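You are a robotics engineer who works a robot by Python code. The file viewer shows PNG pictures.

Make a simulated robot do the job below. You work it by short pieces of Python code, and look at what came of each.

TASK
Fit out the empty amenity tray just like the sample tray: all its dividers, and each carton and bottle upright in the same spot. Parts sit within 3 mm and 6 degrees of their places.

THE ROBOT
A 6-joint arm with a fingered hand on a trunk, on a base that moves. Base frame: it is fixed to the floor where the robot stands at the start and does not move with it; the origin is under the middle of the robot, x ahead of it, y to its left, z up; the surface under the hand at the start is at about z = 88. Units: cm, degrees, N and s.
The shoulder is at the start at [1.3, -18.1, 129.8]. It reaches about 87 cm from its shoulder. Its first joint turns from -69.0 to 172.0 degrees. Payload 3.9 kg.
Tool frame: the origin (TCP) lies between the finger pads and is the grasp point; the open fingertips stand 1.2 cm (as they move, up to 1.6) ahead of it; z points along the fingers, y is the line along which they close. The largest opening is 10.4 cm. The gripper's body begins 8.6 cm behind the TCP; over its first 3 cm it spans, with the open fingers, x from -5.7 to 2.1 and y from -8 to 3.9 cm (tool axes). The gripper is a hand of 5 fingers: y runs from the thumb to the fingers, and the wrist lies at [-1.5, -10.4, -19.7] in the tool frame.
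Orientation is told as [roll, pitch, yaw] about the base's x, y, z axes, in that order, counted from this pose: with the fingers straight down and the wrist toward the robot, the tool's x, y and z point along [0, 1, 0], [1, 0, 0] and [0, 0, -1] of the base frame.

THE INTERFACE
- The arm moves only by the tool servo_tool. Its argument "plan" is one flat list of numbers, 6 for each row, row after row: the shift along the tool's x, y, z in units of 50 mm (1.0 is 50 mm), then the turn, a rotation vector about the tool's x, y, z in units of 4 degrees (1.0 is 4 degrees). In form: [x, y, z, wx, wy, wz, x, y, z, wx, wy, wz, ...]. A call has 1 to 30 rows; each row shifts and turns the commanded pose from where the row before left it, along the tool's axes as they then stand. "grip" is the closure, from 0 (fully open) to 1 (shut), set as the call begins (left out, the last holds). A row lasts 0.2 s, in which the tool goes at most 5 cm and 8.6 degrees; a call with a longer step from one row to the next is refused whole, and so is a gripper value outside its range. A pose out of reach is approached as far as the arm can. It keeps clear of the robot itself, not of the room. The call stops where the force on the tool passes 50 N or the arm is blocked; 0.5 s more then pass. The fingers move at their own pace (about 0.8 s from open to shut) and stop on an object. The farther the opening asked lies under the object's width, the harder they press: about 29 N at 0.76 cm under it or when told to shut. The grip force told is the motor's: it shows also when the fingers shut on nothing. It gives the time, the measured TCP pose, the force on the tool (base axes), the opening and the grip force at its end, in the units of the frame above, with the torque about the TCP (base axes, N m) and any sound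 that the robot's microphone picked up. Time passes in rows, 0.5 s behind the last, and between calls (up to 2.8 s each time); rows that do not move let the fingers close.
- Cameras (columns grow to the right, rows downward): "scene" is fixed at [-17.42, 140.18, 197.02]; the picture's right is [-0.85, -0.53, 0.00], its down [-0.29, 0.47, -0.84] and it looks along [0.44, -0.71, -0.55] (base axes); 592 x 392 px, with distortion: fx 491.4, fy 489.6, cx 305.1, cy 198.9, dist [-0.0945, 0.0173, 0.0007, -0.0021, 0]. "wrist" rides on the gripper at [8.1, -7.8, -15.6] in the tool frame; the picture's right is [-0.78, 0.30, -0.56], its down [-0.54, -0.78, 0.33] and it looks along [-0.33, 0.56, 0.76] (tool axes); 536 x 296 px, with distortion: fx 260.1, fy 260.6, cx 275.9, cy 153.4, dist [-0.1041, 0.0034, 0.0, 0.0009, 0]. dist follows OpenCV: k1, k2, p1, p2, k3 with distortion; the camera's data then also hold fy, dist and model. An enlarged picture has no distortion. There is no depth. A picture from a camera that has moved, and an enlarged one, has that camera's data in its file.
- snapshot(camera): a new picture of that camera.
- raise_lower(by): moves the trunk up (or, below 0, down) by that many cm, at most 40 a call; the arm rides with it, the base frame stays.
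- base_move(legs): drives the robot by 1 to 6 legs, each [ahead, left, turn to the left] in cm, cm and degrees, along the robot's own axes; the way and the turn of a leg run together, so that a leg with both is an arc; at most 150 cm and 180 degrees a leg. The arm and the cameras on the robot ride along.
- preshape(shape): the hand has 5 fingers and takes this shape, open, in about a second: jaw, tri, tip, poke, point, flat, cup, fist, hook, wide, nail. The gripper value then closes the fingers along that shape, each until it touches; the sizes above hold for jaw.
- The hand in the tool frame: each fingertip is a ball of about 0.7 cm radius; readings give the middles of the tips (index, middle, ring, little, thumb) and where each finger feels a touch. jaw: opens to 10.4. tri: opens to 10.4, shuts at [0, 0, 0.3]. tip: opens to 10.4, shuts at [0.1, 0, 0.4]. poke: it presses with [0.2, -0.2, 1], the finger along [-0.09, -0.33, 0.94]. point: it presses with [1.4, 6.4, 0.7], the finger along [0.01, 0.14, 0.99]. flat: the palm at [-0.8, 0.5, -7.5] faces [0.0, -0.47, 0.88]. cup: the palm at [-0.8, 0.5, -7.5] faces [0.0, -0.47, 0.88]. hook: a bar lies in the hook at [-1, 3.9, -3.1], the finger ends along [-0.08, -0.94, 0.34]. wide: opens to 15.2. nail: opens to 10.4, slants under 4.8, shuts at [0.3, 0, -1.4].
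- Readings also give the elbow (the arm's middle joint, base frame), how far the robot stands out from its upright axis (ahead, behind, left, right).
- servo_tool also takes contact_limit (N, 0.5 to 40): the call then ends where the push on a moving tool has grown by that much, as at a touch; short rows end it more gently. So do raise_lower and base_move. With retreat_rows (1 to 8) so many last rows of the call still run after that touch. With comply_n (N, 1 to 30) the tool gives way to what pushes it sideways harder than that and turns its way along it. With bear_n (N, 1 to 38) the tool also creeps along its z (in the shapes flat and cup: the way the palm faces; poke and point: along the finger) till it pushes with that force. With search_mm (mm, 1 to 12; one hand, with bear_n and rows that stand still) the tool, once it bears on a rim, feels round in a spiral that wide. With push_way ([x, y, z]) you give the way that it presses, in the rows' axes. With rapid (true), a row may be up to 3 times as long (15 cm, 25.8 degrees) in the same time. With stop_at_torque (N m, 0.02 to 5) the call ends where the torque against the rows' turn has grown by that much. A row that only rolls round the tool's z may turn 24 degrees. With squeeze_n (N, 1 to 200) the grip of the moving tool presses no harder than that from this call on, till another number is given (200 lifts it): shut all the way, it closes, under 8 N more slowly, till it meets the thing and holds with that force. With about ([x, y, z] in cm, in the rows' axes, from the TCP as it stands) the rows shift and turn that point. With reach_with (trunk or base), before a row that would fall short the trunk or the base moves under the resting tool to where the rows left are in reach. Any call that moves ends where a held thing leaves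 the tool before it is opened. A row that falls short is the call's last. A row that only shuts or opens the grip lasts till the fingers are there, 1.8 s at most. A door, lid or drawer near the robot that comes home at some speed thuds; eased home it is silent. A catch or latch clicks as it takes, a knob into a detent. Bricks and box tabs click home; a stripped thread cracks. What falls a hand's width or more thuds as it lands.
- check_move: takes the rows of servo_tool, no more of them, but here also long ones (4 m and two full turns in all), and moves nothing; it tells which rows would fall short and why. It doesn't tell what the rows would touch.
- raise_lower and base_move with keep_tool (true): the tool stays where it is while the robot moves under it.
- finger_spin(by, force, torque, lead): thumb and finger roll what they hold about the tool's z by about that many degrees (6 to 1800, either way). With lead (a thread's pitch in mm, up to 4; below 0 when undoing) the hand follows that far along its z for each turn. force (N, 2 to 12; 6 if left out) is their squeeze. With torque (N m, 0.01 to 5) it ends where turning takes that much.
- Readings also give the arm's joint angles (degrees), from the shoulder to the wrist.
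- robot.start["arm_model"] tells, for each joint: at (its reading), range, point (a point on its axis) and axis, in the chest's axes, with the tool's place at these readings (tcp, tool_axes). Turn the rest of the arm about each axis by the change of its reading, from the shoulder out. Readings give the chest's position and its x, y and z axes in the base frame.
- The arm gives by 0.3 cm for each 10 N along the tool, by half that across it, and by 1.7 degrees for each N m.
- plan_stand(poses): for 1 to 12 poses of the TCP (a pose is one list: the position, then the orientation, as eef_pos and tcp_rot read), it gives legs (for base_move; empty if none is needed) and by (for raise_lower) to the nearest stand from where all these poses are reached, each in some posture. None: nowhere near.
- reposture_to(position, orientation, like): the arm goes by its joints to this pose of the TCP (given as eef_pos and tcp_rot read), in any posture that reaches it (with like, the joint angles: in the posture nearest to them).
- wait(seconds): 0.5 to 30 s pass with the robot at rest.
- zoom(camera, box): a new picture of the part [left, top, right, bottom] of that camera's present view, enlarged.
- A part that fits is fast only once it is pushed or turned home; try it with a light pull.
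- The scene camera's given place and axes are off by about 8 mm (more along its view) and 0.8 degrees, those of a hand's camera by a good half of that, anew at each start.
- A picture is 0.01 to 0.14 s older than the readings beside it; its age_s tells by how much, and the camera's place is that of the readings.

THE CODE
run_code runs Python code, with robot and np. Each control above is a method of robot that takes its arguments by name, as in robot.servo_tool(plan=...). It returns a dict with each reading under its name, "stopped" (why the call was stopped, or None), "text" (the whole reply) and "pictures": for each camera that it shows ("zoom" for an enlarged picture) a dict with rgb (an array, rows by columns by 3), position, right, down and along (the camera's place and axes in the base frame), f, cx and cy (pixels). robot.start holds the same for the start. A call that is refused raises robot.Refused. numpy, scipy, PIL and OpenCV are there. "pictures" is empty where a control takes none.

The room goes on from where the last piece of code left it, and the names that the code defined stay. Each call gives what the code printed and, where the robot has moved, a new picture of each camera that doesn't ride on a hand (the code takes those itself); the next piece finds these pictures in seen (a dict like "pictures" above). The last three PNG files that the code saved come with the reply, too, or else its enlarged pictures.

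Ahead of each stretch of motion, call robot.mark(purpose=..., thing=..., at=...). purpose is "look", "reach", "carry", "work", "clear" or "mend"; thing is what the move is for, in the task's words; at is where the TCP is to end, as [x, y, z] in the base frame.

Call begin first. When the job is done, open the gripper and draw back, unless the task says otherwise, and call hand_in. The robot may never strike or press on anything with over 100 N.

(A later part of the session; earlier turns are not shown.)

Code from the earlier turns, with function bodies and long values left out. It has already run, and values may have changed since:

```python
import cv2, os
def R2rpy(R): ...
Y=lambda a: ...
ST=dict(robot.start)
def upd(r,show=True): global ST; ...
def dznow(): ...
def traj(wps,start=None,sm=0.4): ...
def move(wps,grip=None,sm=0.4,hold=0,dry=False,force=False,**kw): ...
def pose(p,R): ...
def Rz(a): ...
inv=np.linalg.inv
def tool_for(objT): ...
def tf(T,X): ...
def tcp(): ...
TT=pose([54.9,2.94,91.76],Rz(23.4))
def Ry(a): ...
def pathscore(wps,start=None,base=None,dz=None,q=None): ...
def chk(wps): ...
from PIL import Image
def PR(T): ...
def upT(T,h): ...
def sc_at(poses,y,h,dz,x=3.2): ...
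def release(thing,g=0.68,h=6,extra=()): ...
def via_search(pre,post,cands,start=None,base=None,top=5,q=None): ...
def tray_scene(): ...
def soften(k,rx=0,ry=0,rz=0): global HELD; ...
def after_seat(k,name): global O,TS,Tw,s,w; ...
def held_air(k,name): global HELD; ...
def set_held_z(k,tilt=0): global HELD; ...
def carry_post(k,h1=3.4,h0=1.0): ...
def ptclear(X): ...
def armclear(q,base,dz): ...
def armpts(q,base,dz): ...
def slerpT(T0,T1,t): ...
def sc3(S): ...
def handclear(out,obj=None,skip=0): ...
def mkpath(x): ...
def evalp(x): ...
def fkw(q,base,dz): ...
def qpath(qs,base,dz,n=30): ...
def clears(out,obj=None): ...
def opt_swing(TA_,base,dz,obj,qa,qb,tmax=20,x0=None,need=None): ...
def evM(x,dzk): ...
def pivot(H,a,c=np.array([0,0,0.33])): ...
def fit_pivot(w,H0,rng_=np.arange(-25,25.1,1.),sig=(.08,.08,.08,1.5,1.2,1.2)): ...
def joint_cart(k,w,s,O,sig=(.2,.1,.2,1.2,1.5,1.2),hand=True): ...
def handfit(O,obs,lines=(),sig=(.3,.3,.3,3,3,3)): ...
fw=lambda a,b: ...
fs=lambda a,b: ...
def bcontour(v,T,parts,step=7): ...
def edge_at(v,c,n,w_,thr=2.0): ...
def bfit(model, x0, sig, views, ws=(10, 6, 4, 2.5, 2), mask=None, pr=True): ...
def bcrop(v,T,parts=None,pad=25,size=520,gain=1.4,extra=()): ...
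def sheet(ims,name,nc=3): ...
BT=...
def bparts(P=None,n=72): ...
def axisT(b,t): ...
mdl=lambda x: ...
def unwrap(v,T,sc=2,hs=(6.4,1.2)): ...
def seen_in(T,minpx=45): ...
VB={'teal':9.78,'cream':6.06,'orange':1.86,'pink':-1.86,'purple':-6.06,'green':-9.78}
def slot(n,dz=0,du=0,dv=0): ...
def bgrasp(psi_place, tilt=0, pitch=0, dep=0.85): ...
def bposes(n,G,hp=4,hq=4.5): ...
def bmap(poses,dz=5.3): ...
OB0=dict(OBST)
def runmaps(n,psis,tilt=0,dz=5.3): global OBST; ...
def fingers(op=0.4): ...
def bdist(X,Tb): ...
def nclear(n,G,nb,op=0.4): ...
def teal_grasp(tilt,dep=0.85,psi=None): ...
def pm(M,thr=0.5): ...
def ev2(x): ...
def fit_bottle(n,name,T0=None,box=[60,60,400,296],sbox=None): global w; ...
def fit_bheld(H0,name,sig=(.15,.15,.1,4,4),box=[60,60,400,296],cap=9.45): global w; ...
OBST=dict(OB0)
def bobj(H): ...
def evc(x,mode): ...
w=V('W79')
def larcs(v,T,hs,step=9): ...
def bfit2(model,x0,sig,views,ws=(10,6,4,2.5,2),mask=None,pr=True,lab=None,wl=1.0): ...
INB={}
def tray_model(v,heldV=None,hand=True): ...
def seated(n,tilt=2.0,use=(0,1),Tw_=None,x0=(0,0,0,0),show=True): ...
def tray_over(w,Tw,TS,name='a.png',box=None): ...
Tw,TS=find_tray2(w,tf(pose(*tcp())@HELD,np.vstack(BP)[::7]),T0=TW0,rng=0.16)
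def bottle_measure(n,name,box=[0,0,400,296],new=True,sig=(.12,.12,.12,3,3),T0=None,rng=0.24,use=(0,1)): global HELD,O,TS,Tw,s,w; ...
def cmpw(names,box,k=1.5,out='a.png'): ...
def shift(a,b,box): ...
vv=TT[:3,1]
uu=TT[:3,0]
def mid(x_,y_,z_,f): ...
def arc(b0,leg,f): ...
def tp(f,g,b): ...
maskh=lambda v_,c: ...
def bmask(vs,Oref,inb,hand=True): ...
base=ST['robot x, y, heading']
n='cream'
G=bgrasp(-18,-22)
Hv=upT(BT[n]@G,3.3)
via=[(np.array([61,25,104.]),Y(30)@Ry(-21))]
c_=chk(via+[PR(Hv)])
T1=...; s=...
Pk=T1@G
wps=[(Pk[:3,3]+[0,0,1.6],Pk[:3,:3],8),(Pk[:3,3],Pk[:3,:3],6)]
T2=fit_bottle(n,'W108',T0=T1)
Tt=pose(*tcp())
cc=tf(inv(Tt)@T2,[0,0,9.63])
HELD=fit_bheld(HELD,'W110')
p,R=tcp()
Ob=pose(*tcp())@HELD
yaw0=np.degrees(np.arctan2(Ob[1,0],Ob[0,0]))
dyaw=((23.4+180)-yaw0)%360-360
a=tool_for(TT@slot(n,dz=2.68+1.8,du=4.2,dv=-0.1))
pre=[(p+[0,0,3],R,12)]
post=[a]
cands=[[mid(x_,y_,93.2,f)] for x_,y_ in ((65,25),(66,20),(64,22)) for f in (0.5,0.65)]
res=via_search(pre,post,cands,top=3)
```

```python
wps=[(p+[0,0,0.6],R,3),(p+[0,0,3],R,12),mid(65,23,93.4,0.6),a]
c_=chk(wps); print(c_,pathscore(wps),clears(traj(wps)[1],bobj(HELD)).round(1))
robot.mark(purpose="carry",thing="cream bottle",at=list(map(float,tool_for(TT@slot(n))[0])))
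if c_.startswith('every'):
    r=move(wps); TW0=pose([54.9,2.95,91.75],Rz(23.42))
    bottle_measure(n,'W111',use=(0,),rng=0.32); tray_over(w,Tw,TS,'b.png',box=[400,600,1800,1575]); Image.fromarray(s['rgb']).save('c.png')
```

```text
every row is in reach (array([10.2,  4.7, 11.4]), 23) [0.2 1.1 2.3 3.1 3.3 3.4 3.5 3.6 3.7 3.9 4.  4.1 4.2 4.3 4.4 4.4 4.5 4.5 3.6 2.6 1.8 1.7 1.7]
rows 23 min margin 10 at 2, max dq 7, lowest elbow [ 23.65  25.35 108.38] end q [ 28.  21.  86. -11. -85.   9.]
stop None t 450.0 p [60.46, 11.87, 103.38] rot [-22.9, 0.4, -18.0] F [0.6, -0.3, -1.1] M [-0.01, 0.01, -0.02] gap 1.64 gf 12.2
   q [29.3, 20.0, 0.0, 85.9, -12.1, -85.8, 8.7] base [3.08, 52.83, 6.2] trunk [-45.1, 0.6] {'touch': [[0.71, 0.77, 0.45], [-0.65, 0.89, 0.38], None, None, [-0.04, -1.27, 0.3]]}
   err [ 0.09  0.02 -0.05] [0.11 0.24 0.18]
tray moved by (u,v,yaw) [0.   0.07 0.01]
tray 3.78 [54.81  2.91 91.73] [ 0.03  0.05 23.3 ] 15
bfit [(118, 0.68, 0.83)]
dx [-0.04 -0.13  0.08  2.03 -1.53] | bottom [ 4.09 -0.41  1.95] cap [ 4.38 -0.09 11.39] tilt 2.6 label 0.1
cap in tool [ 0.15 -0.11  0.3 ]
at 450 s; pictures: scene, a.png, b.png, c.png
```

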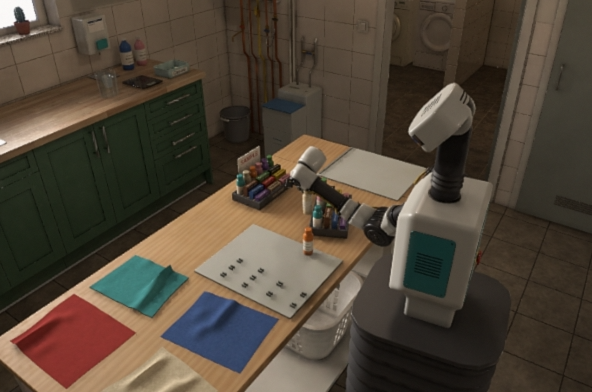

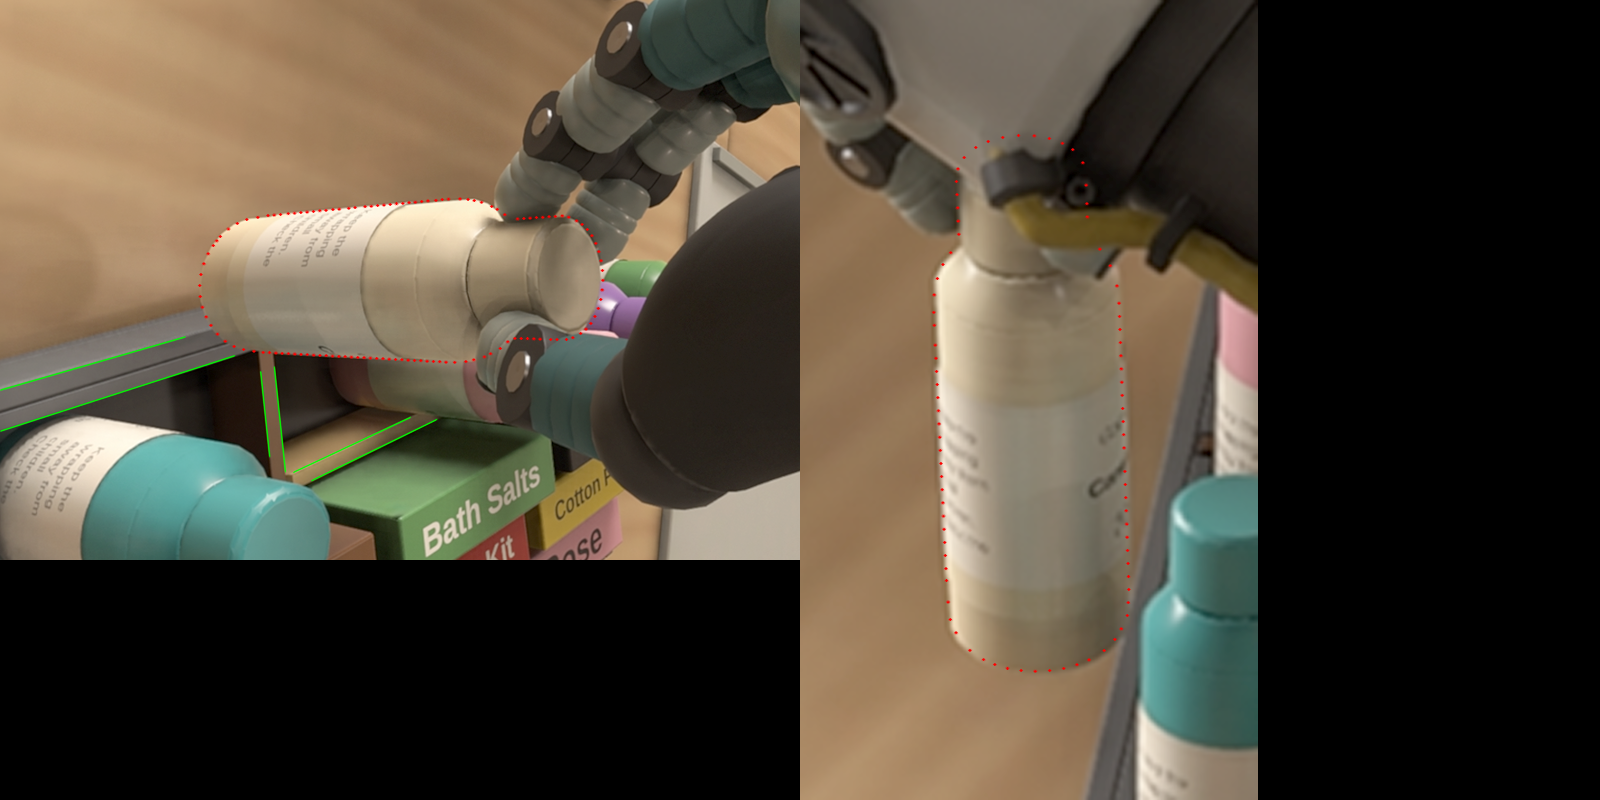

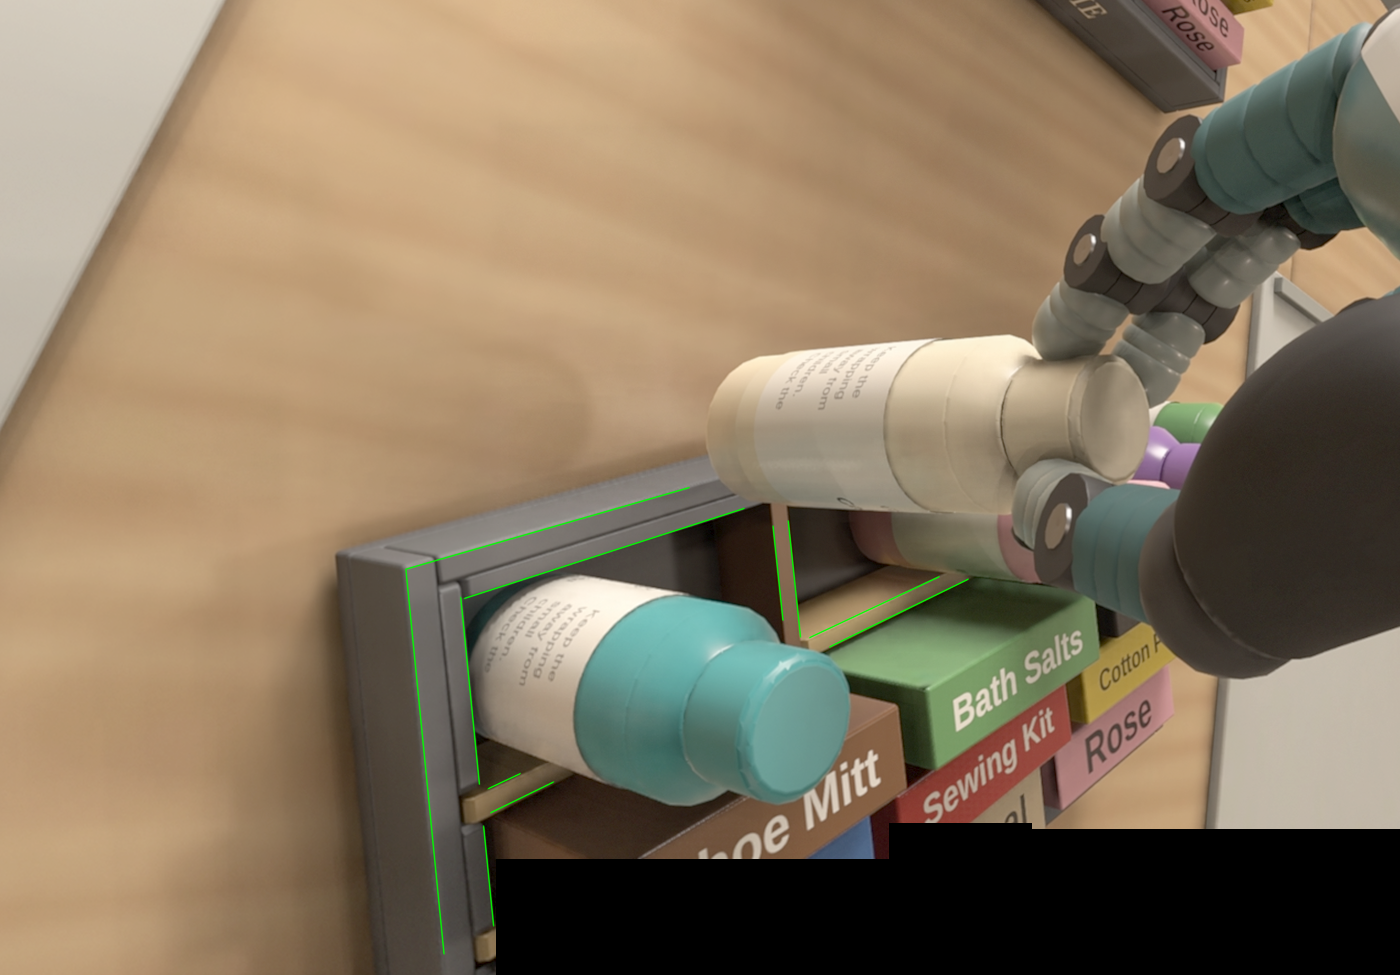

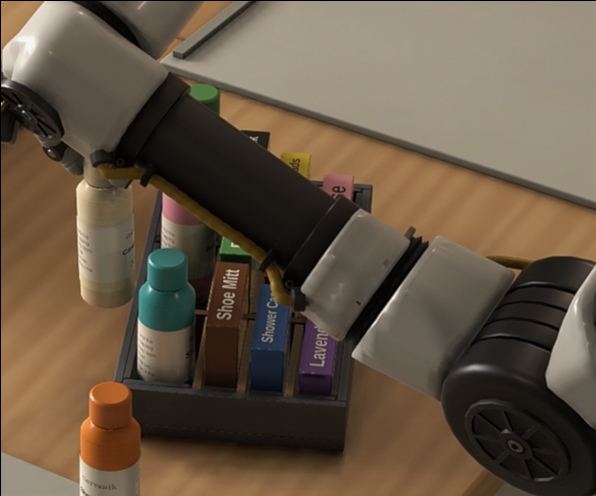

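```python
XOCC=[[(0,0),(596,0),(596,400),(300,340),(150,192),(0,186)]]
bottle_measure(n,'W111',new=False,use=(0,1),rng=0.16); XOCC=[]
_=seated('teal',tilt=0.01,show=False)
H111=HELD.copy(); print('finger room',nclear(n,inv(HELD),['teal']))
a0=tool_for(Tw@slot(n,dz=2.68+1.7,du=2.8,dv=-0.3)); a=tool_for(Tw@slot(n,dz=2.68+1.2,du=0.6,dv=-0.15)); b=tool_for(Tw@slot(n,dz=2.68+0.6,du=0.03,dv=-0.05))
wps=[(a0[0],a0[1],5,12),(a[0],a[1],5),(b[0],b[1],2.5)]; print(R2rpy(b[1]),pathscore(wps),chk(wps))
r=move(wps,sm=0.2,contact_limit=3)
bottle_measure(n,'W112',sig=(.08,.08,.08,.8,.8),use=(0,))
for b_ in ([1195,950,1270,990],[1270,950,1330,990],[1400,975,1530,1040]): print(shift('W111','W112',b_))
O_=inv(Tw)@pose(*tcp())@H111; print('kin',(O_[:3,3]-[4.25,VB[n],0]).round(2),(tf(O_,[0,0,9.45])-[4.25,VB[n],0]).round(2))
_=seated('teal',tilt=0.01,show=False); cmpw(['W111','W112'],[1000,850,1620,1130],2,'b.png')
```

```text
tray 3.78 [54.81  2.91 91.73] [ 0.03  0.05 23.3 ] 15
bfit [(118, 0.75, 0.83), (82, 0.43, 0.93)]
dx [ 0.01  0.04 -0.05 -0.11  0.01] | bottom [ 4.09 -0.43  1.9 ] cap [ 4.37 -0.14 11.34] tilt 2.5 label 0.1
cap in tool [ 0.13 -0.08  0.36]
bfit [(130, 0.77, 0.65)]
wrist foot [-0.09  0.02] cap [-0.09  0.02]
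bfit [(95, 0.61, 0.96)]
scene foot [-0.11 -0.04] cap [-0.11 -0.04]
finger room 0.5237925630511712
[-20.49   0.34 -18.27] (array([28.2,  9.9, 11.6]), 8) every row is in reach
rows 7 min margin 28 at 4, max dq 3, lowest elbow [ 20.19  20.84 108.38] end q [ 19.  28.  96.  -2. -86.  15.]
stop None t 452.6 p [56.34, 10.07, 102.12] rot [-20.7, 0.1, -18.0] F [0.2, -0.4, -1.0] M [-0.01, -0.03, -0.01] gap 1.68 gf 12.1
   q [19.5, 26.9, 0.0, 96.1, -3.9, -86.9, 13.9] base [3.08, 52.83, 6.2] trunk [-45.1, 0.6] {'touch': [[0.56, 0.85, 0.41], [-0.62, 0.91, 0.34], None, None, [-0.05, -1.3, 0.29]]}
   err [-0.12 -0.03 -0.04] [-0.27 -0.16  0.28]
tray moved by (u,v,yaw) [0.02 0.07 0.12]
tray 3.88 [54.77  2.99 91.74] [ 0.11 -0.12 23.46] 20
bfit [(77, 0.54, 0.75)]
dx [ 0.01 -0.02  0.04  0.25 -0.21] | bottom [-0.07 -0.19  0.53] cap [-0.05 -0.08  9.98] tilt 0.7 label 0.1
cap in tool [ 0.13 -0.1   0.32]
(np.float64(2.2), np.float64(1.5), 0.93)
(np.float64(1.3), np.float64(1.4), 0.96)
(np.float64(0.9), np.float64(-1.1), 0.96)
kin [-0.03 -0.17  0.49] [-0.04 -0.1   9.94]
bfit [(131, 0.81, 0.64)]
wrist foot [-0.08 -0.04] cap [-0.08 -0.04]
bfit [(91, 0.6, 0.86)]
scene foot [-0.09 -0.02] cap [-0.09 -0.02]
at 453 s; pictures: scene, a.png, b.png
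```

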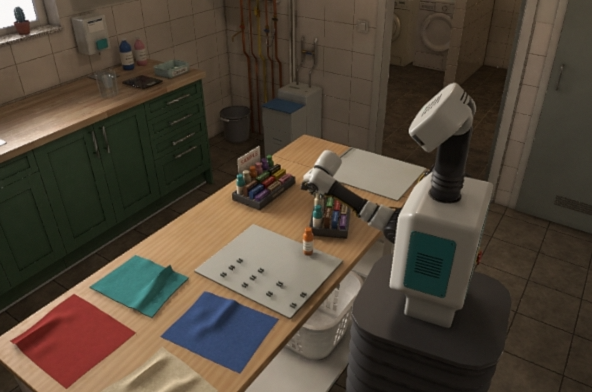

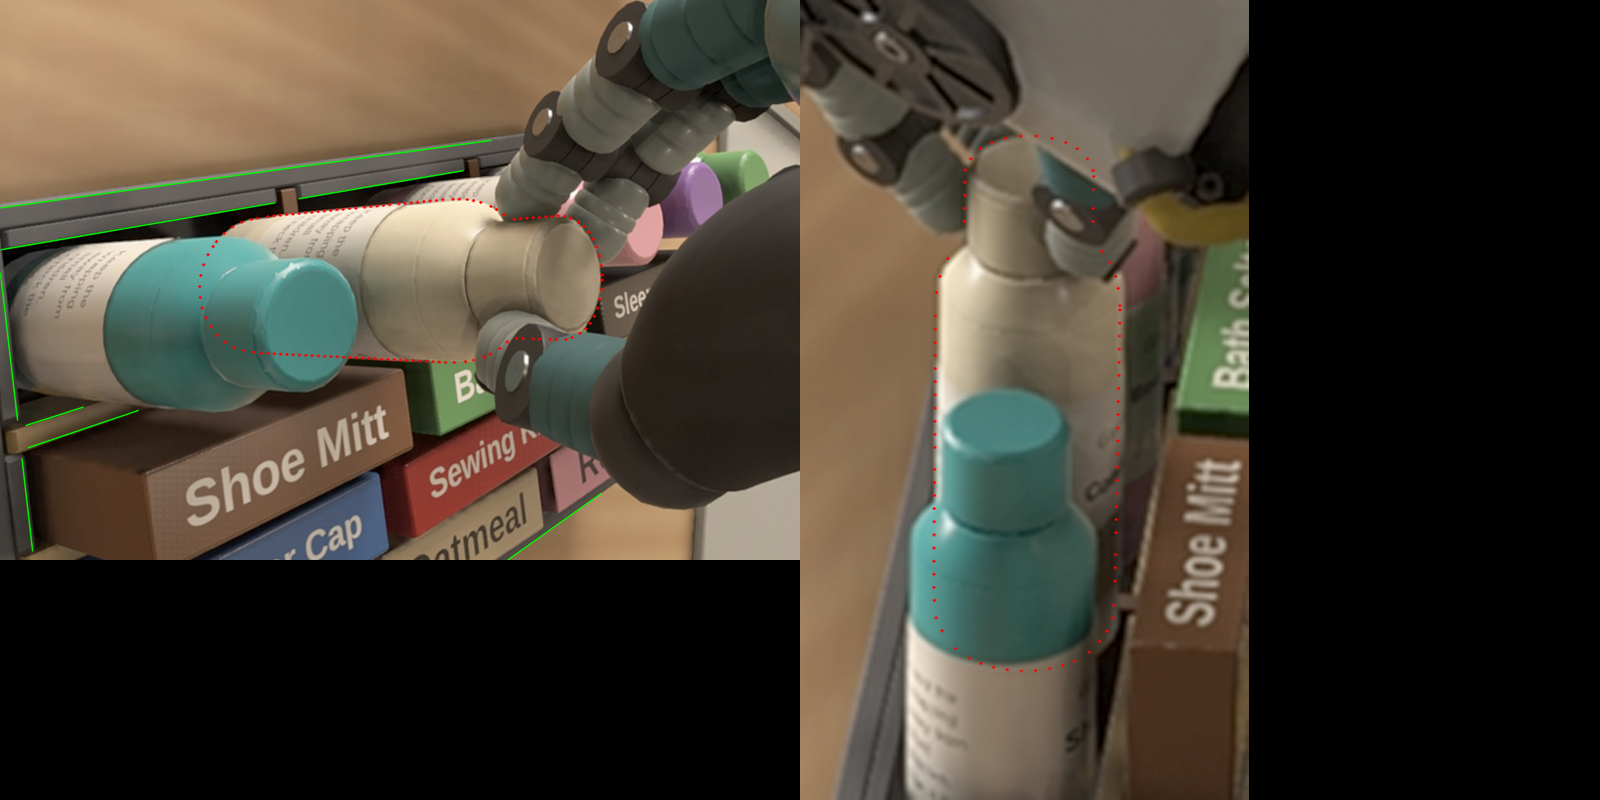

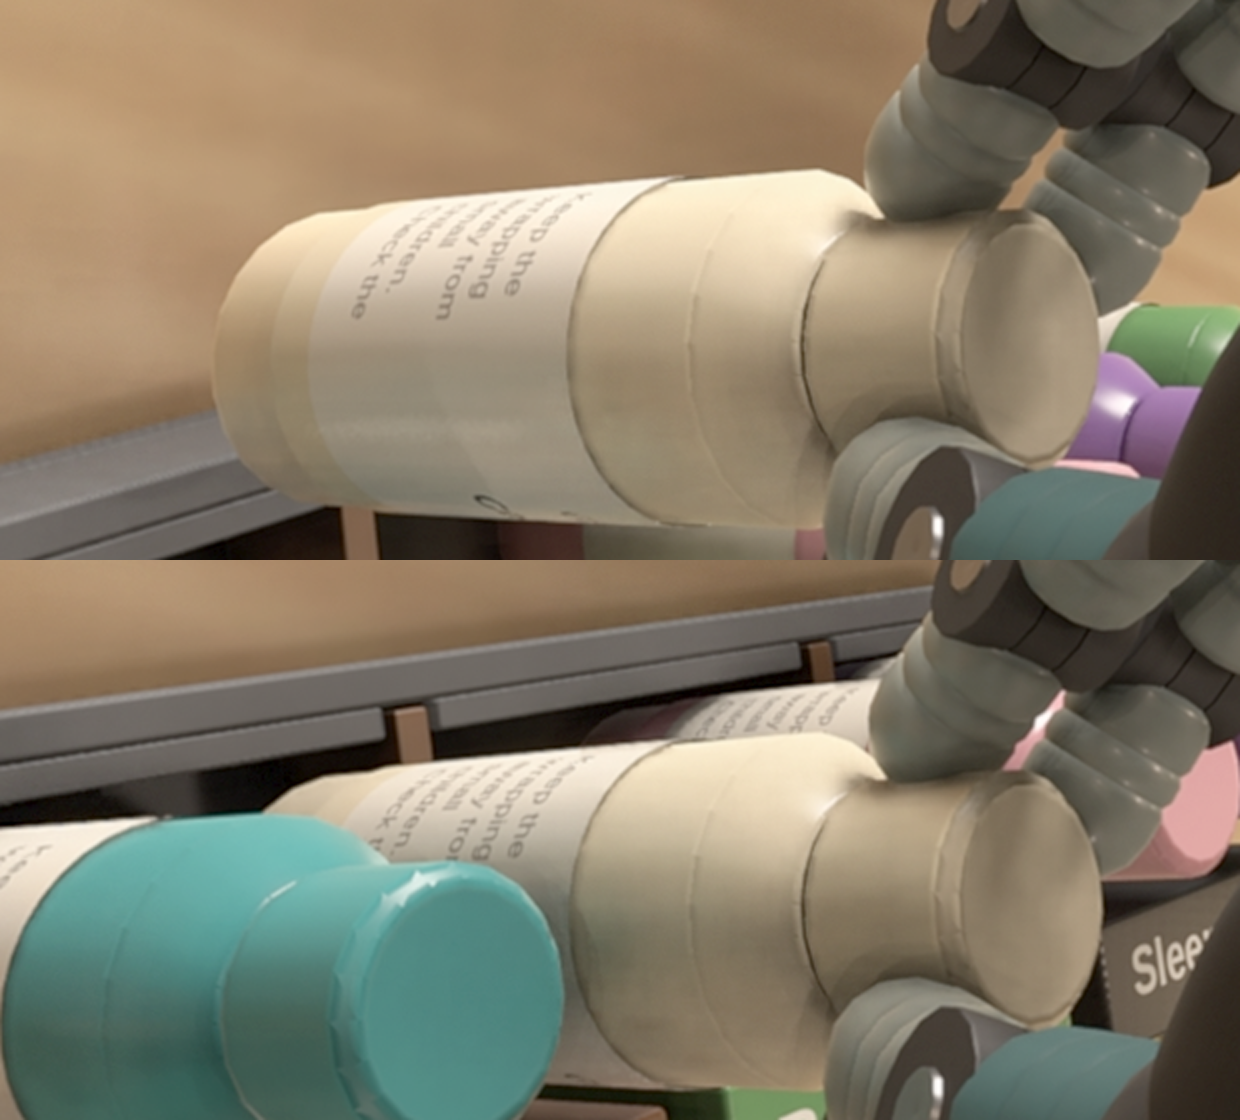

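```python
a=tool_for(Tw@slot(n,dz=2.68+0.35,du=0.04,dv=0.09)); b=tool_for(Tw@slot(n,dz=0.6,du=0.03,dv=0.06))
print(tcp()[0],a[0],R2rpy(a[1]))
r=move([(a[0],a[1],1.2,4),(b[0],b[1],3)],sm=0.2,contact_limit=3.0)
bottle_measure(n,'W113',sig=(.08,.08,.08,.6,.6),use=(0,))
_=seated('teal',tilt=0.01,show=False)
```

```text
[ 56.33  10.08 102.09] [ 56.35  10.26 101.91] [-20.     0.27 -18.11]
rows 7 min margin 29 at 0, max dq 2, lowest elbow [ 19.22  21.23 107.69] end q [ 17.  27.  94.  -3. -82.  16.]
stop None t 454.4 p [56.45, 10.46, 99.52] rot [-20.3, 0.5, -18.1] F [0.0, -0.3, -0.7] M [-0.01, -0.01, 0.01] gap 1.68 gf 11.8
   q [18.1, 25.6, 0.0, 93.8, -4.9, -83.6, 14.8] base [3.09, 52.83, 6.2] trunk [-45.1, 0.6] {'touch': [[0.57, 0.77, 0.36], [-0.53, 0.91, 0.28], None, None, [0.0, -1.27, 0.26]]}
   err [0.1  0.22 0.04] [-0.22  0.31  0.01]
tray moved by (u,v,yaw) [ 0.    0.06 -0.02]
tray 3.82 [54.87  3.09 91.79] [ 0.04 -0.05 23.39] 14
bfit [(46, 0.39, 0.74)]
dx [-0.    0.01  0.    0.25 -0.11] | bottom [-0.03  0.09 -2.05] cap [0.03 0.13 7.4 ] tilt 0.4 label 0.1
cap in tool [ 0.12 -0.1   0.32]
bfit [(144, 0.82, 0.7)]
wrist foot [-0.07 -0.03] cap [-0.07 -0.03]
bfit [(92, 0.55, 0.9)]
scene foot [-0.09 -0.02] cap [-0.09 -0.02]
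at 454 s; pictures: scene, a.png
```

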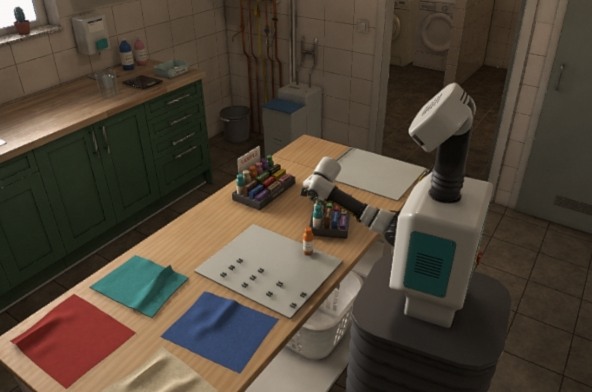

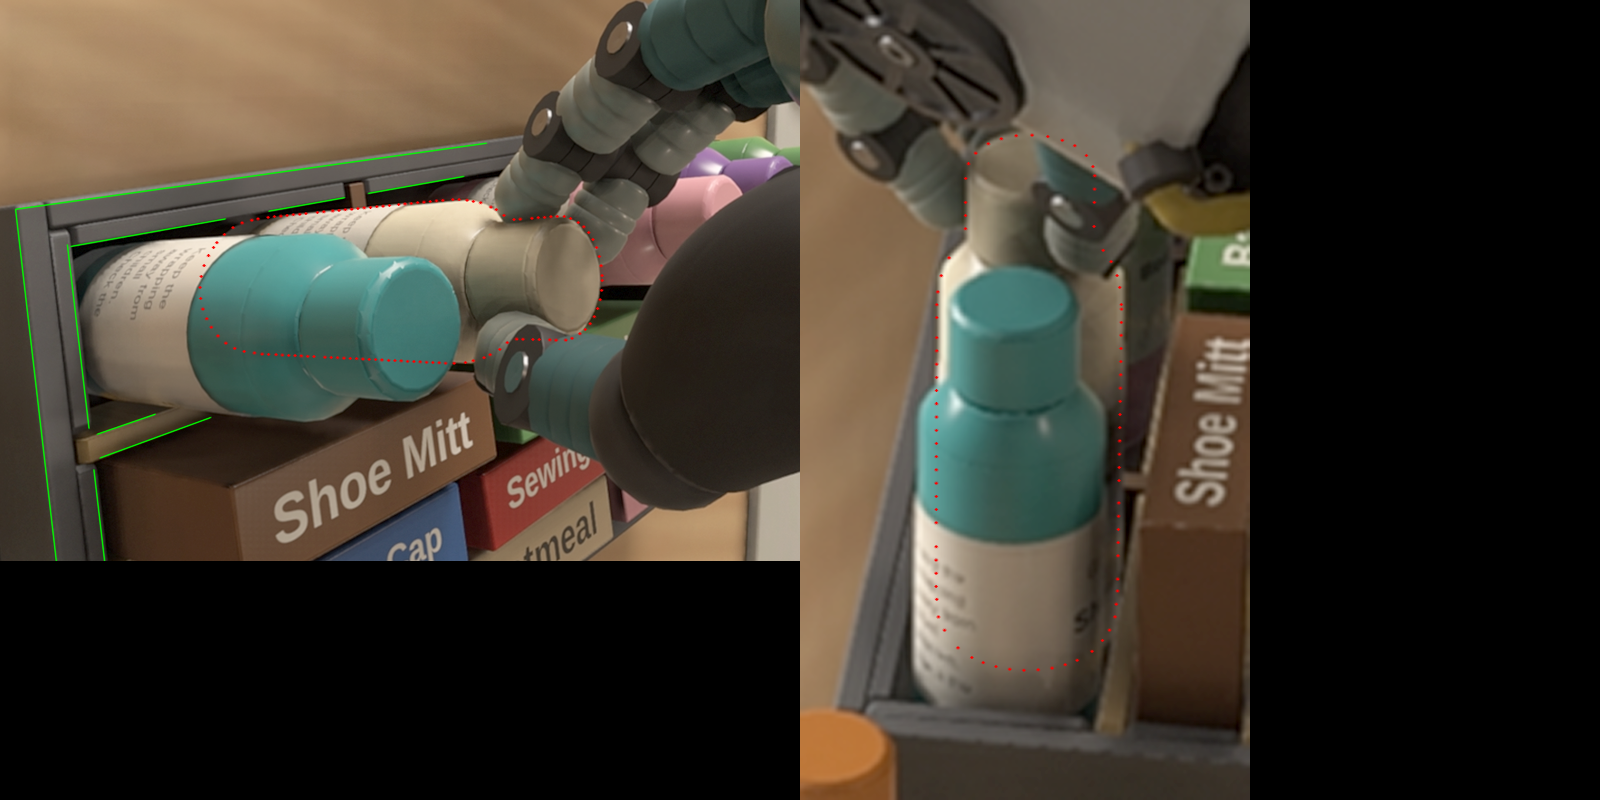

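```python
p,R=tcp(); d=0.04*uu-0.03*vv
r=move([(p+d+[0,0,-0.4],R,1.5),(p+d+[0,0,-1.2],R,1.3)],sm=0.2,contact_limit=2.0)
bottle_measure(n,'W114',sig=(.08,.08,.08,.5,.5),use=(0,)); _=seated(n,tilt=0.6); _p=seated('teal',tilt=0.01,show=False)
INB['cream']=slot('cream'); OBST['cream_in']=tf(TT@INB['cream'],[0,0,10.48])
for psi in (35,45,50,55,60):
    for tilt in (-12,-6,0,6,12):
        G_=bgrasp(psi,tilt); a,b=bposes('orange',G_)
        print(psi,tilt,'pick',round(sc_at(a,base[1],base[2],dznow(),base[0]),2),'place',round(sc_at(b,base[1],base[2],dznow(),base[0]),2),'nclear',round(nclear('orange',G_,['pink']),2),round(nclear('orange',G_,['cream']),2),R2rpy(a[0][1]).round(0))
```

```text
rows 6 min margin 33 at 0, max dq 1, lowest elbow [ 19.19  21.8  107.39] end q [ 17.  26.  92.  -4. -81.  16.]
stop stopped in row 5: the force on the tool changed by as much as was asked; the commanded pose now lies on the row's line, as far along as the tool got t 455.9 p [56.3, 10.38, 99.03] rot [-20.3, 0.5, -17.9] F [0.4, -0.6, 0.0] M [-0.01, -0.01, -0.01] gap 1.71 gf 11.8
   q [17.8, 25.4, 0.0, 93.0, -5.1, -82.6, 15.0] base [3.09, 52.83, 6.2] trunk [-45.1, 0.6] {'touch': [[0.54, 0.83, 0.43], [-0.56, 0.97, 0.17], None, None, [-0.07, -1.34, 0.11]]}
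   err [-0.19 -0.03  0.69] [-0.03  0.04  0.19]
tray moved by (u,v,yaw) [-0.03  0.06 -0.22]
tray 3.83 [54.9   3.13 91.94] [-0.   -0.02 23.46] 15
bfit [(43, 0.39, 0.77)]
dx [ 0.07  0.02  0.03  0.09 -0.23] | bottom [-0.12 -0.03 -2.65] cap [-0.03  0.03  6.8 ] tilt 0.6 label 0.1
cap in tool [ 0.06 -0.14  0.31]
bfit [(44, 0.44, 0.75)]
wrist foot [-0.12 -0.01] cap [-0.04 -0.01]
bfit [(45, 0.73, 0.76)]
scene foot [-0.11 -0.08] cap [-0.11 -0.09]
bfit [(141, 0.74, 0.74)]
wrist foot [-0.07 -0.02] cap [-0.07 -0.02]
bfit [(89, 0.6, 0.92)]
scene foot [-0.11 -0.02] cap [-0.11 -0.02]
35 -12 pick 0.09 place 1.62 nclear 2.04 1.5 [-12.   0. -72.]
35 -6 pick 0.32 place 1.6 nclear 2.03 1.56 [ -6.   0. -72.]
35 0 pick 0.58 place 1.53 nclear 2.02 1.55 [  0.   0. -72.]
35 6 pick 0.89 place 1.3 nclear 2.03 1.56 [  6.   0. -72.]
35 12 pick 0.71 place 0.88 nclear 1.99 1.57 [ 12.   0. -72.]
45 -12 pick 0.55 place 1.59 nclear 1.68 1.03 [-12.   0. -62.]
45 -6 pick 0.72 place 1.54 nclear 1.68 1.12 [ -6.   0. -62.]
45 0 pick 0.92 place 1.34 nclear 1.68 1.17 [  0.   0. -62.]
45 6 pick 0.94 place 0.94 nclear 1.66 1.18 [  6.   0. -62.]
45 12 pick 0.87 place -9 nclear 1.56 1.19 [ 12.   0. -62.]
50 -12 pick 0.76 place 1.57 nclear 1.49 0.8 [-12.   0. -57.]
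50 -6 pick 0.9 place 1.49 nclear 1.49 0.89 [ -6.   0. -57.]
50 0 pick 1.05 place 1.2 nclear 1.49 0.99 [  0.   0. -57.]
50 6 pick 1.0 place 0.64 nclear 1.44 0.99 [  6.  -0. -57.]
50 12 pick 1.02 place -9 nclear 1.34 1.01 [ 12.   0. -57.]
55 -12 pick 0.95 place 1.54 nclear 1.29 0.57 [-12.   0. -52.]
55 -6 pick 1.06 place 1.38 nclear 1.29 0.66 [ -6.   0. -52.]
55 0 pick 1.06 place 1.02 nclear 1.29 0.77 [  0.   0. -52.]
55 6 pick 1.1 place 0.0 nclear 1.21 0.82 [  6.   0. -52.]
55 12 pick 1.21 place -9 nclear 1.11 0.83 [ 12.   0. -52.]
60 -12 pick 1.07 place 1.5 nclear 1.1 0.35 [-12.   0. -47.]
60 -6 pick 1.06 place 1.25 nclear 1.1 0.44 [ -6.   0. -47.]
60 0 pick 1.11 place 0.77 nclear 1.08 0.55 [  0.   0. -47.]
60 6 pick 1.24 place -9 nclear 0.98 0.65 [  6.   0. -47.]
60 12 pick 1.45 place -9 nclear 0.87 0.67 [ 12.   0. -47.]
at 456 s; pictures: scene, a.png
```

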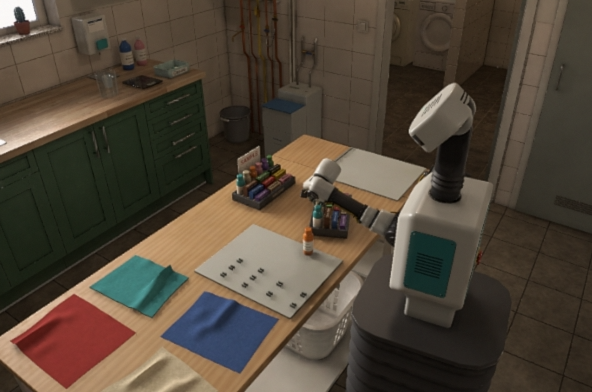

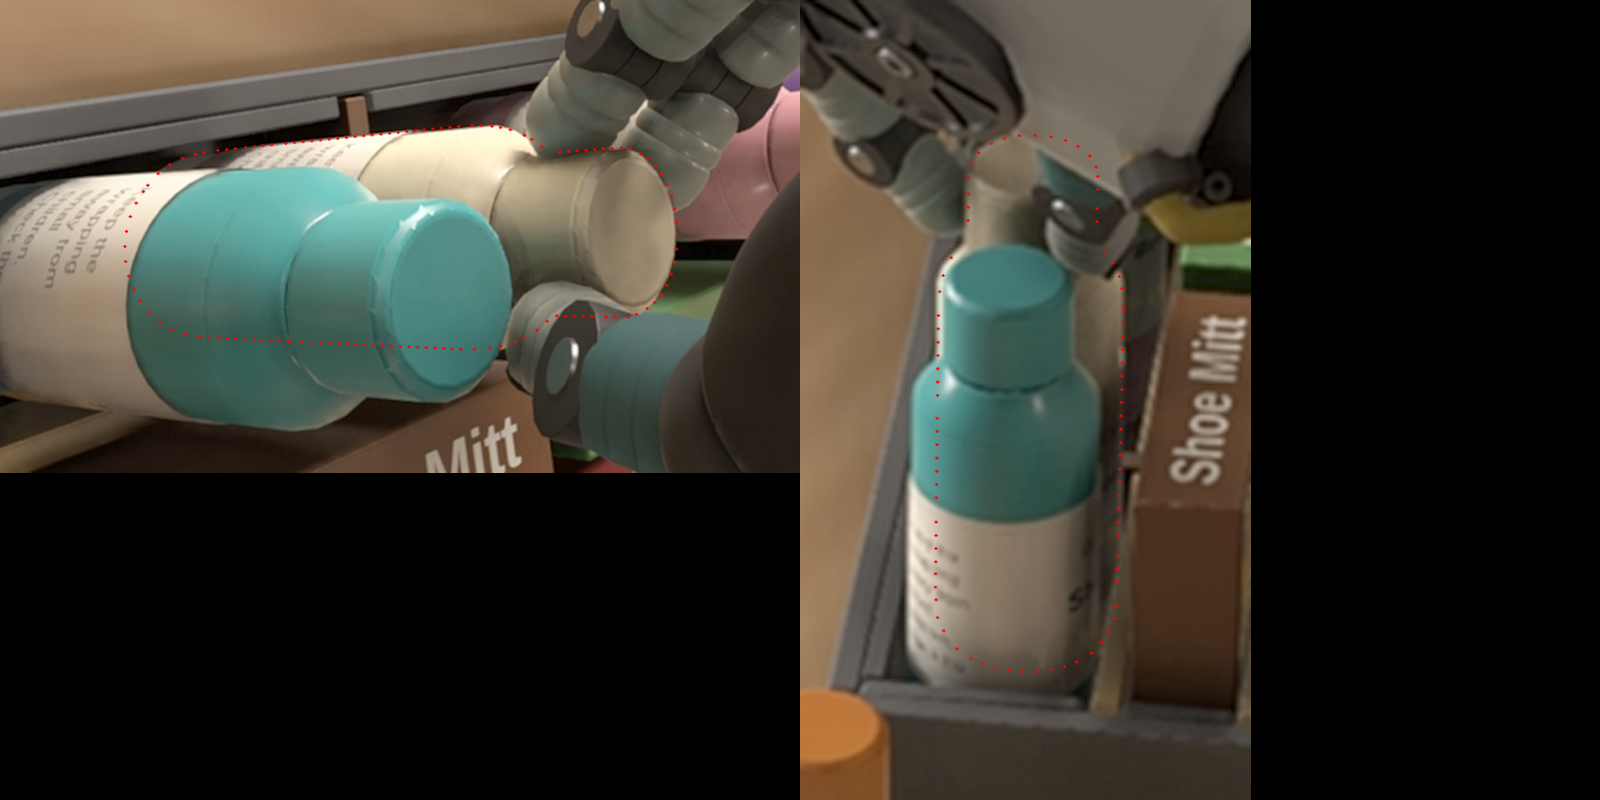

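```python
INB['cream']=slot('cream',0,-0.1,-0.03)
n='orange'; G=bgrasp(49,0); ST.pop('_T',None); p,R=tcp(); Hv=upT(BT[n]@G,3.3); print(Hv[:3,3],R2rpy(Hv[:3,:3]))
pre=[(p+[0,0,0.01],R,0.03),(p+[0,0,2.2],R,10),(p+[0,0,4.0],R,18)]; post=[PR(Hv)]
sc_=pathscore(pre+post); print(sc_,clears(traj(pre+post)[1]).round(1))
if sc_[0][0]>5 and sc_[0][1]>3.5 and sc_[0][2]>3:
    r=release('cream bottle',g=0.69,h=4.2)
    robot.mark(purpose="reach",thing="orange bottle",at=list(map(float,(BT[n]@G)[:3,3])))
    c_=chk(post); print(c_)
    if c_.startswith('every'):
        r=move(post,grip=0.56)
        T1=fit_bottle(n,'W115',box=[0,0,400,296])
        s=tray_scene(); Image.fromarray(s['rgb']).save('b.png'); Image.fromarray(cv2.resize((255*(w['rgb']/255.)**(1/1.4)).astype(np.uint8),None,fx=0.6,fy=0.6,interpolation=cv2.INTER_AREA)).save('c.png')
```

```text
[ 50.89  26.67 102.13] [  0.    0.  -58.4]
(array([11.4,  9.8, 10.1]), 12) [0.2 0.2 0.3 1.1 2.1 2.5 2.1 2.7 2.6 1.5 1.9 2.2]
rows 6 min margin 27 at 5, max dq 2, lowest elbow [ 19.15  21.49 107.53] end q [ 19.  29.  97.  -1. -88.  14.]
stop None t 458.4 p [56.43, 10.32, 103.14] rot [-19.9, 0.8, -18.0] F [0.0, 0.0, -0.6] M [-0.02, 0.02, 0.02] gap 3.31 gf 0.1
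   q [20.8, 27.3, 0.0, 96.8, -2.5, -89.2, 13.4] base [3.08, 52.83, 6.2] trunk [-45.1, 0.6] {}
   err [ 0.13 -0.06 -0.09] [ 0.47  0.16 -0.1 ]
every row is in reach
rows 8 min margin 11 at 7, max dq 6, lowest elbow [ 19.01  37.31 104.35] end q [  18.   -2.  107.  -35. -104.   50.]
stop None t 460.6 p [51.13, 26.64, 102.04] rot [0.5, -0.6, -58.6] F [-1.3, -0.1, -0.5] M [0.01, 0.01, 0.02] gap 4.62 gf 0.1
   q [18.5, -2.8, 0.0, 106.0, -37.2, -102.8, 49.8] base [3.08, 52.83, 6.2] trunk [-45.1, 0.6] {}
   err [ 0.24 -0.03 -0.09] [-0.25 -0.74 -0.2 ]
bfit [(80, 0.62, 0.89)]
wrist: d [-0.16 -0.07  0.07] at [50.72 26.64 88.92] pic-eef [-0.11  0.02  0.06]
tray moved by (u,v,yaw) [ 0.01  0.04 -0.03]
at 461 s; pictures: scene, a.png, b.png, c.png
```

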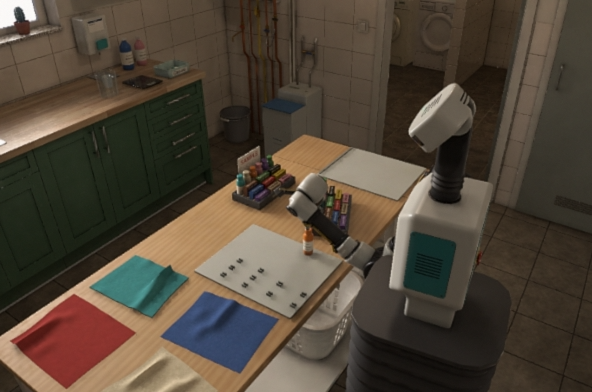

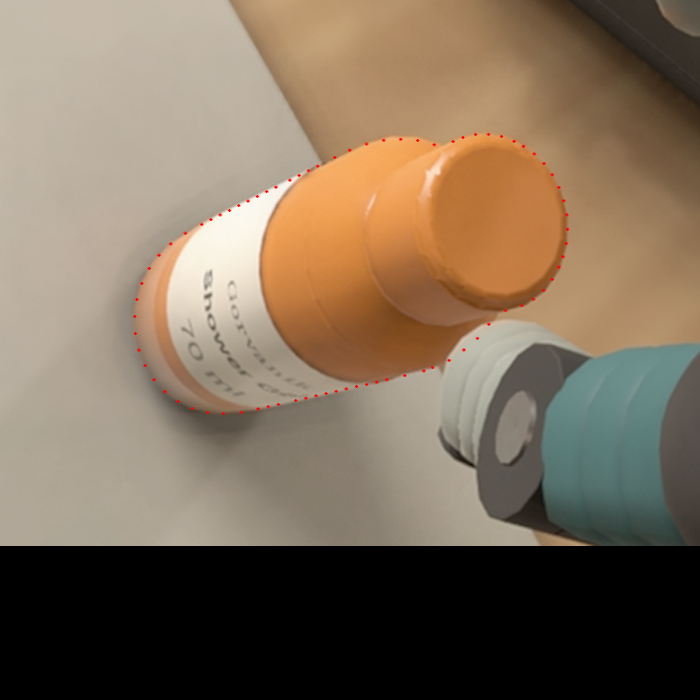

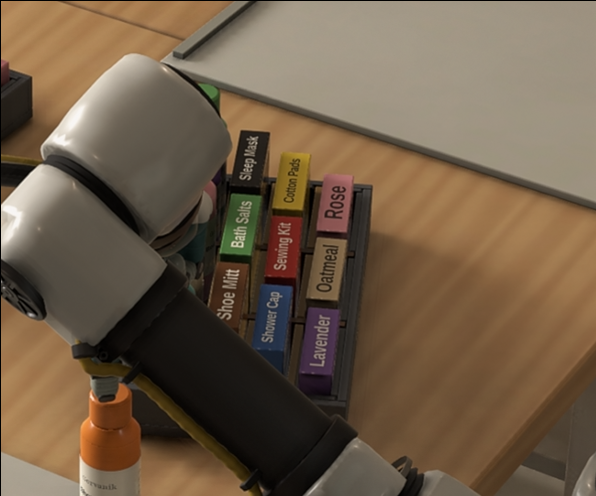

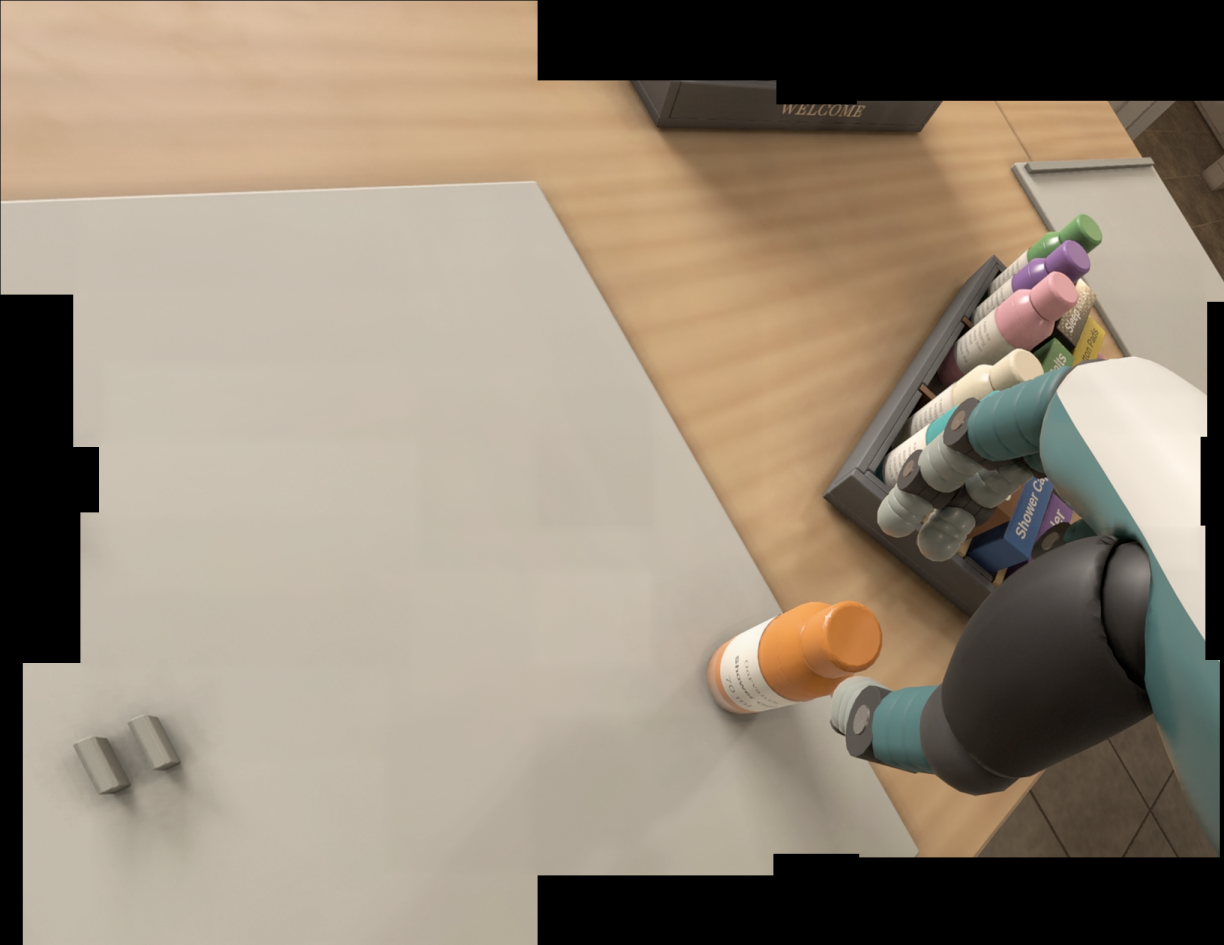

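```python
Pk=T1@G; p,R=tcp(); wps=[(Pk[:3,3]+[0,0,1.6],Pk[:3,:3],8),(Pk[:3,3],Pk[:3,:3],6)]; print(chk(wps),pathscore(wps))
r=move(wps,grip=0.56,sm=0.2,contact_limit=5)
T2=fit_bottle(n,'W116',T0=T1); Tt=pose(*tcp()); cc=tf(inv(Tt)@T2,[0,0,9.63]); print('cap in tool',cc.round(2))
if abs(cc[0])<0.25 and abs(cc[1])<0.3 and abs(cc[2]-0.35)<0.3:
    r=upd(robot.servo_tool(plan=[0]*18,grip=1.0,squeeze_n=12))
    HELD=fit_bheld(inv(Tt)@T2,'W117')
```

```text
every row is in reach (array([12.4, 11.2, 12.3]), 5)
rows 4 min margin 13 at 0, max dq 2, lowest elbow [ 17.24  37.07 103.66] end q [ 14.  -1. 104. -35. -99.  53.]
stop None t 462.5 p [50.62, 26.62, 98.7] rot [-0.2, 0.2, -58.6] F [-0.5, 0.4, 0.4] M [-0.01, -0.01, 0.0] gap 4.62 gf 0.1
   q [15.2, -2.7, 0.0, 103.8, -36.3, -99.0, 52.8] base [3.08, 52.83, 6.2] trunk [-45.1, 0.6] {}
   err [-0.12  0.02 -0.2 ] [ 0.07  0.28 -0.2 ]
bfit [(100, 0.66, 0.79)]
wrist: d [-0.   -0.02  0.16] at [50.72 26.62 89.07] pic-eef [-0.04 -0.04  0.2 ]
cap in tool [0.14 0.04 0.19]
stop None t 464.6 p [50.61, 26.63, 98.69] rot [-0.2, 0.2, -58.6] F [-0.4, -0.3, 0.4] M [0.03, 0.0, 0.0] gap 1.71 gf 9.6
   q [15.1, -2.7, 0.0, 103.8, -36.3, -99.0, 52.8] base [3.09, 52.83, 6.2] trunk [-45.1, 0.6] {'touch': [[0.74, 1.22, 0.36], [-0.56, 1.23, 0.4], None, None, [-0.12, -0.89, 0.32]]}
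bfit [(64, 0.44, 0.83)]
held d [-0.16 -0.08  0.14  0.85 -0.39] cap in tool [0.14 0.22 0.23] axis [ 0.02 -0.01  1.  ]
at 465 s; pictures: scene, a.png
```

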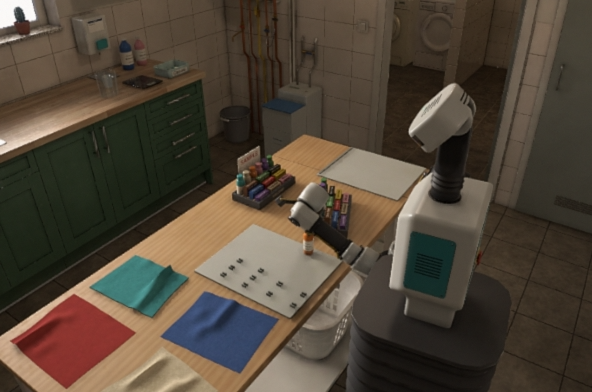

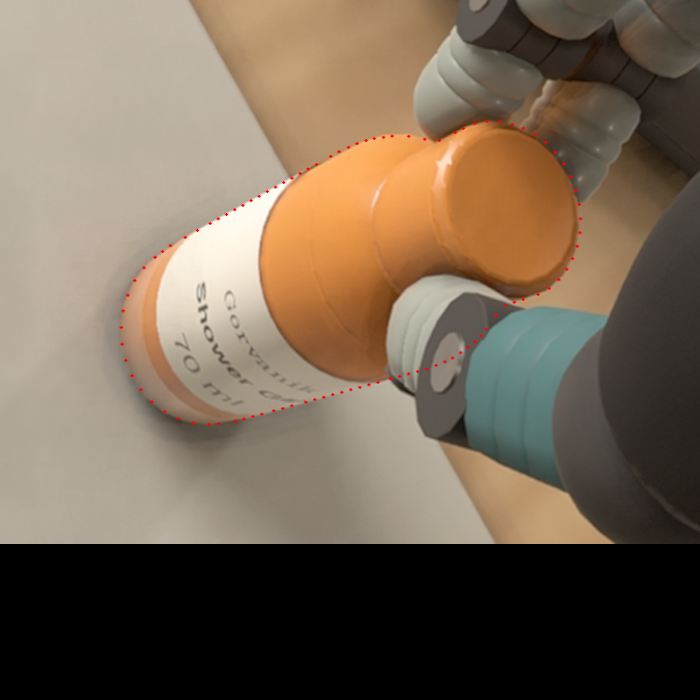

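```python
OBST.pop('orange',None); OB0.pop('orange',None)
ST.pop('_T',None); p,R=tcp(); Ob=pose(*tcp())@HELD
yaw0=np.degrees(np.arctan2(Ob[1,0],Ob[0,0])); dyaw=((23.4+180)-yaw0)%360; print(yaw0,dyaw)
a=tool_for(TT@slot(n,dz=2.68+1.8,du=4.2,dv=0.0)); print(a[0],R2rpy(a[1]))
pre=[(p+[0,0,0.6],R,3),(p+[0,0,2.6],R,12)]; post=[a]
cands=[[mid(x_,y_,93.6,f)] for x_,y_ in ((61,19),(62,17),(63,19)) for f in (0.35,0.5,0.65)]
res=via_search(pre,post,cands,top=3)
for r_ in res[:3]: print(clears(traj(pre+list(r_[3])+post)[1],bobj(HELD)).round(1))
```

```text
96.05484961357332 107.34515038642668
[ 61.88   7.74 103.24] [ 0.53 -0.55 48.74]
(0.97, 18, [13.7, 3.9, 12.3]) [([60.8, 18.8, 103.3], [1.0, -1.0, 11.0])]
(0.95, 18, [13.7, 3.8, 12.3]) [([60.7, 18.9, 103.3], [1.0, -1.0, -21.0])]
(0.95, 18, [13.7, 3.8, 12.3]) [([60.8, 18.9, 103.3], [1.0, -1.0, -5.0])]
[0.1 1.  2.2 2.8 3.1 3.3 3.5 3.4 2.8 2.9 2.9 3.3 3.2 2.5 2.  1.7 1.7 1.7]
[0.1 1.  2.2 3.  3.5 3.1 2.9 3.2 3.2 2.9 2.6 2.4 2.2 1.9 1.7 1.7 1.7 1.7]
[0.1 1.  2.2 2.9 3.2 3.5 3.3 2.7 3.  3.2 3.2 2.8 2.5 2.1 1.8 1.7 1.7 1.7]
at 465 s; pictures: none, as the robot has not moved
```

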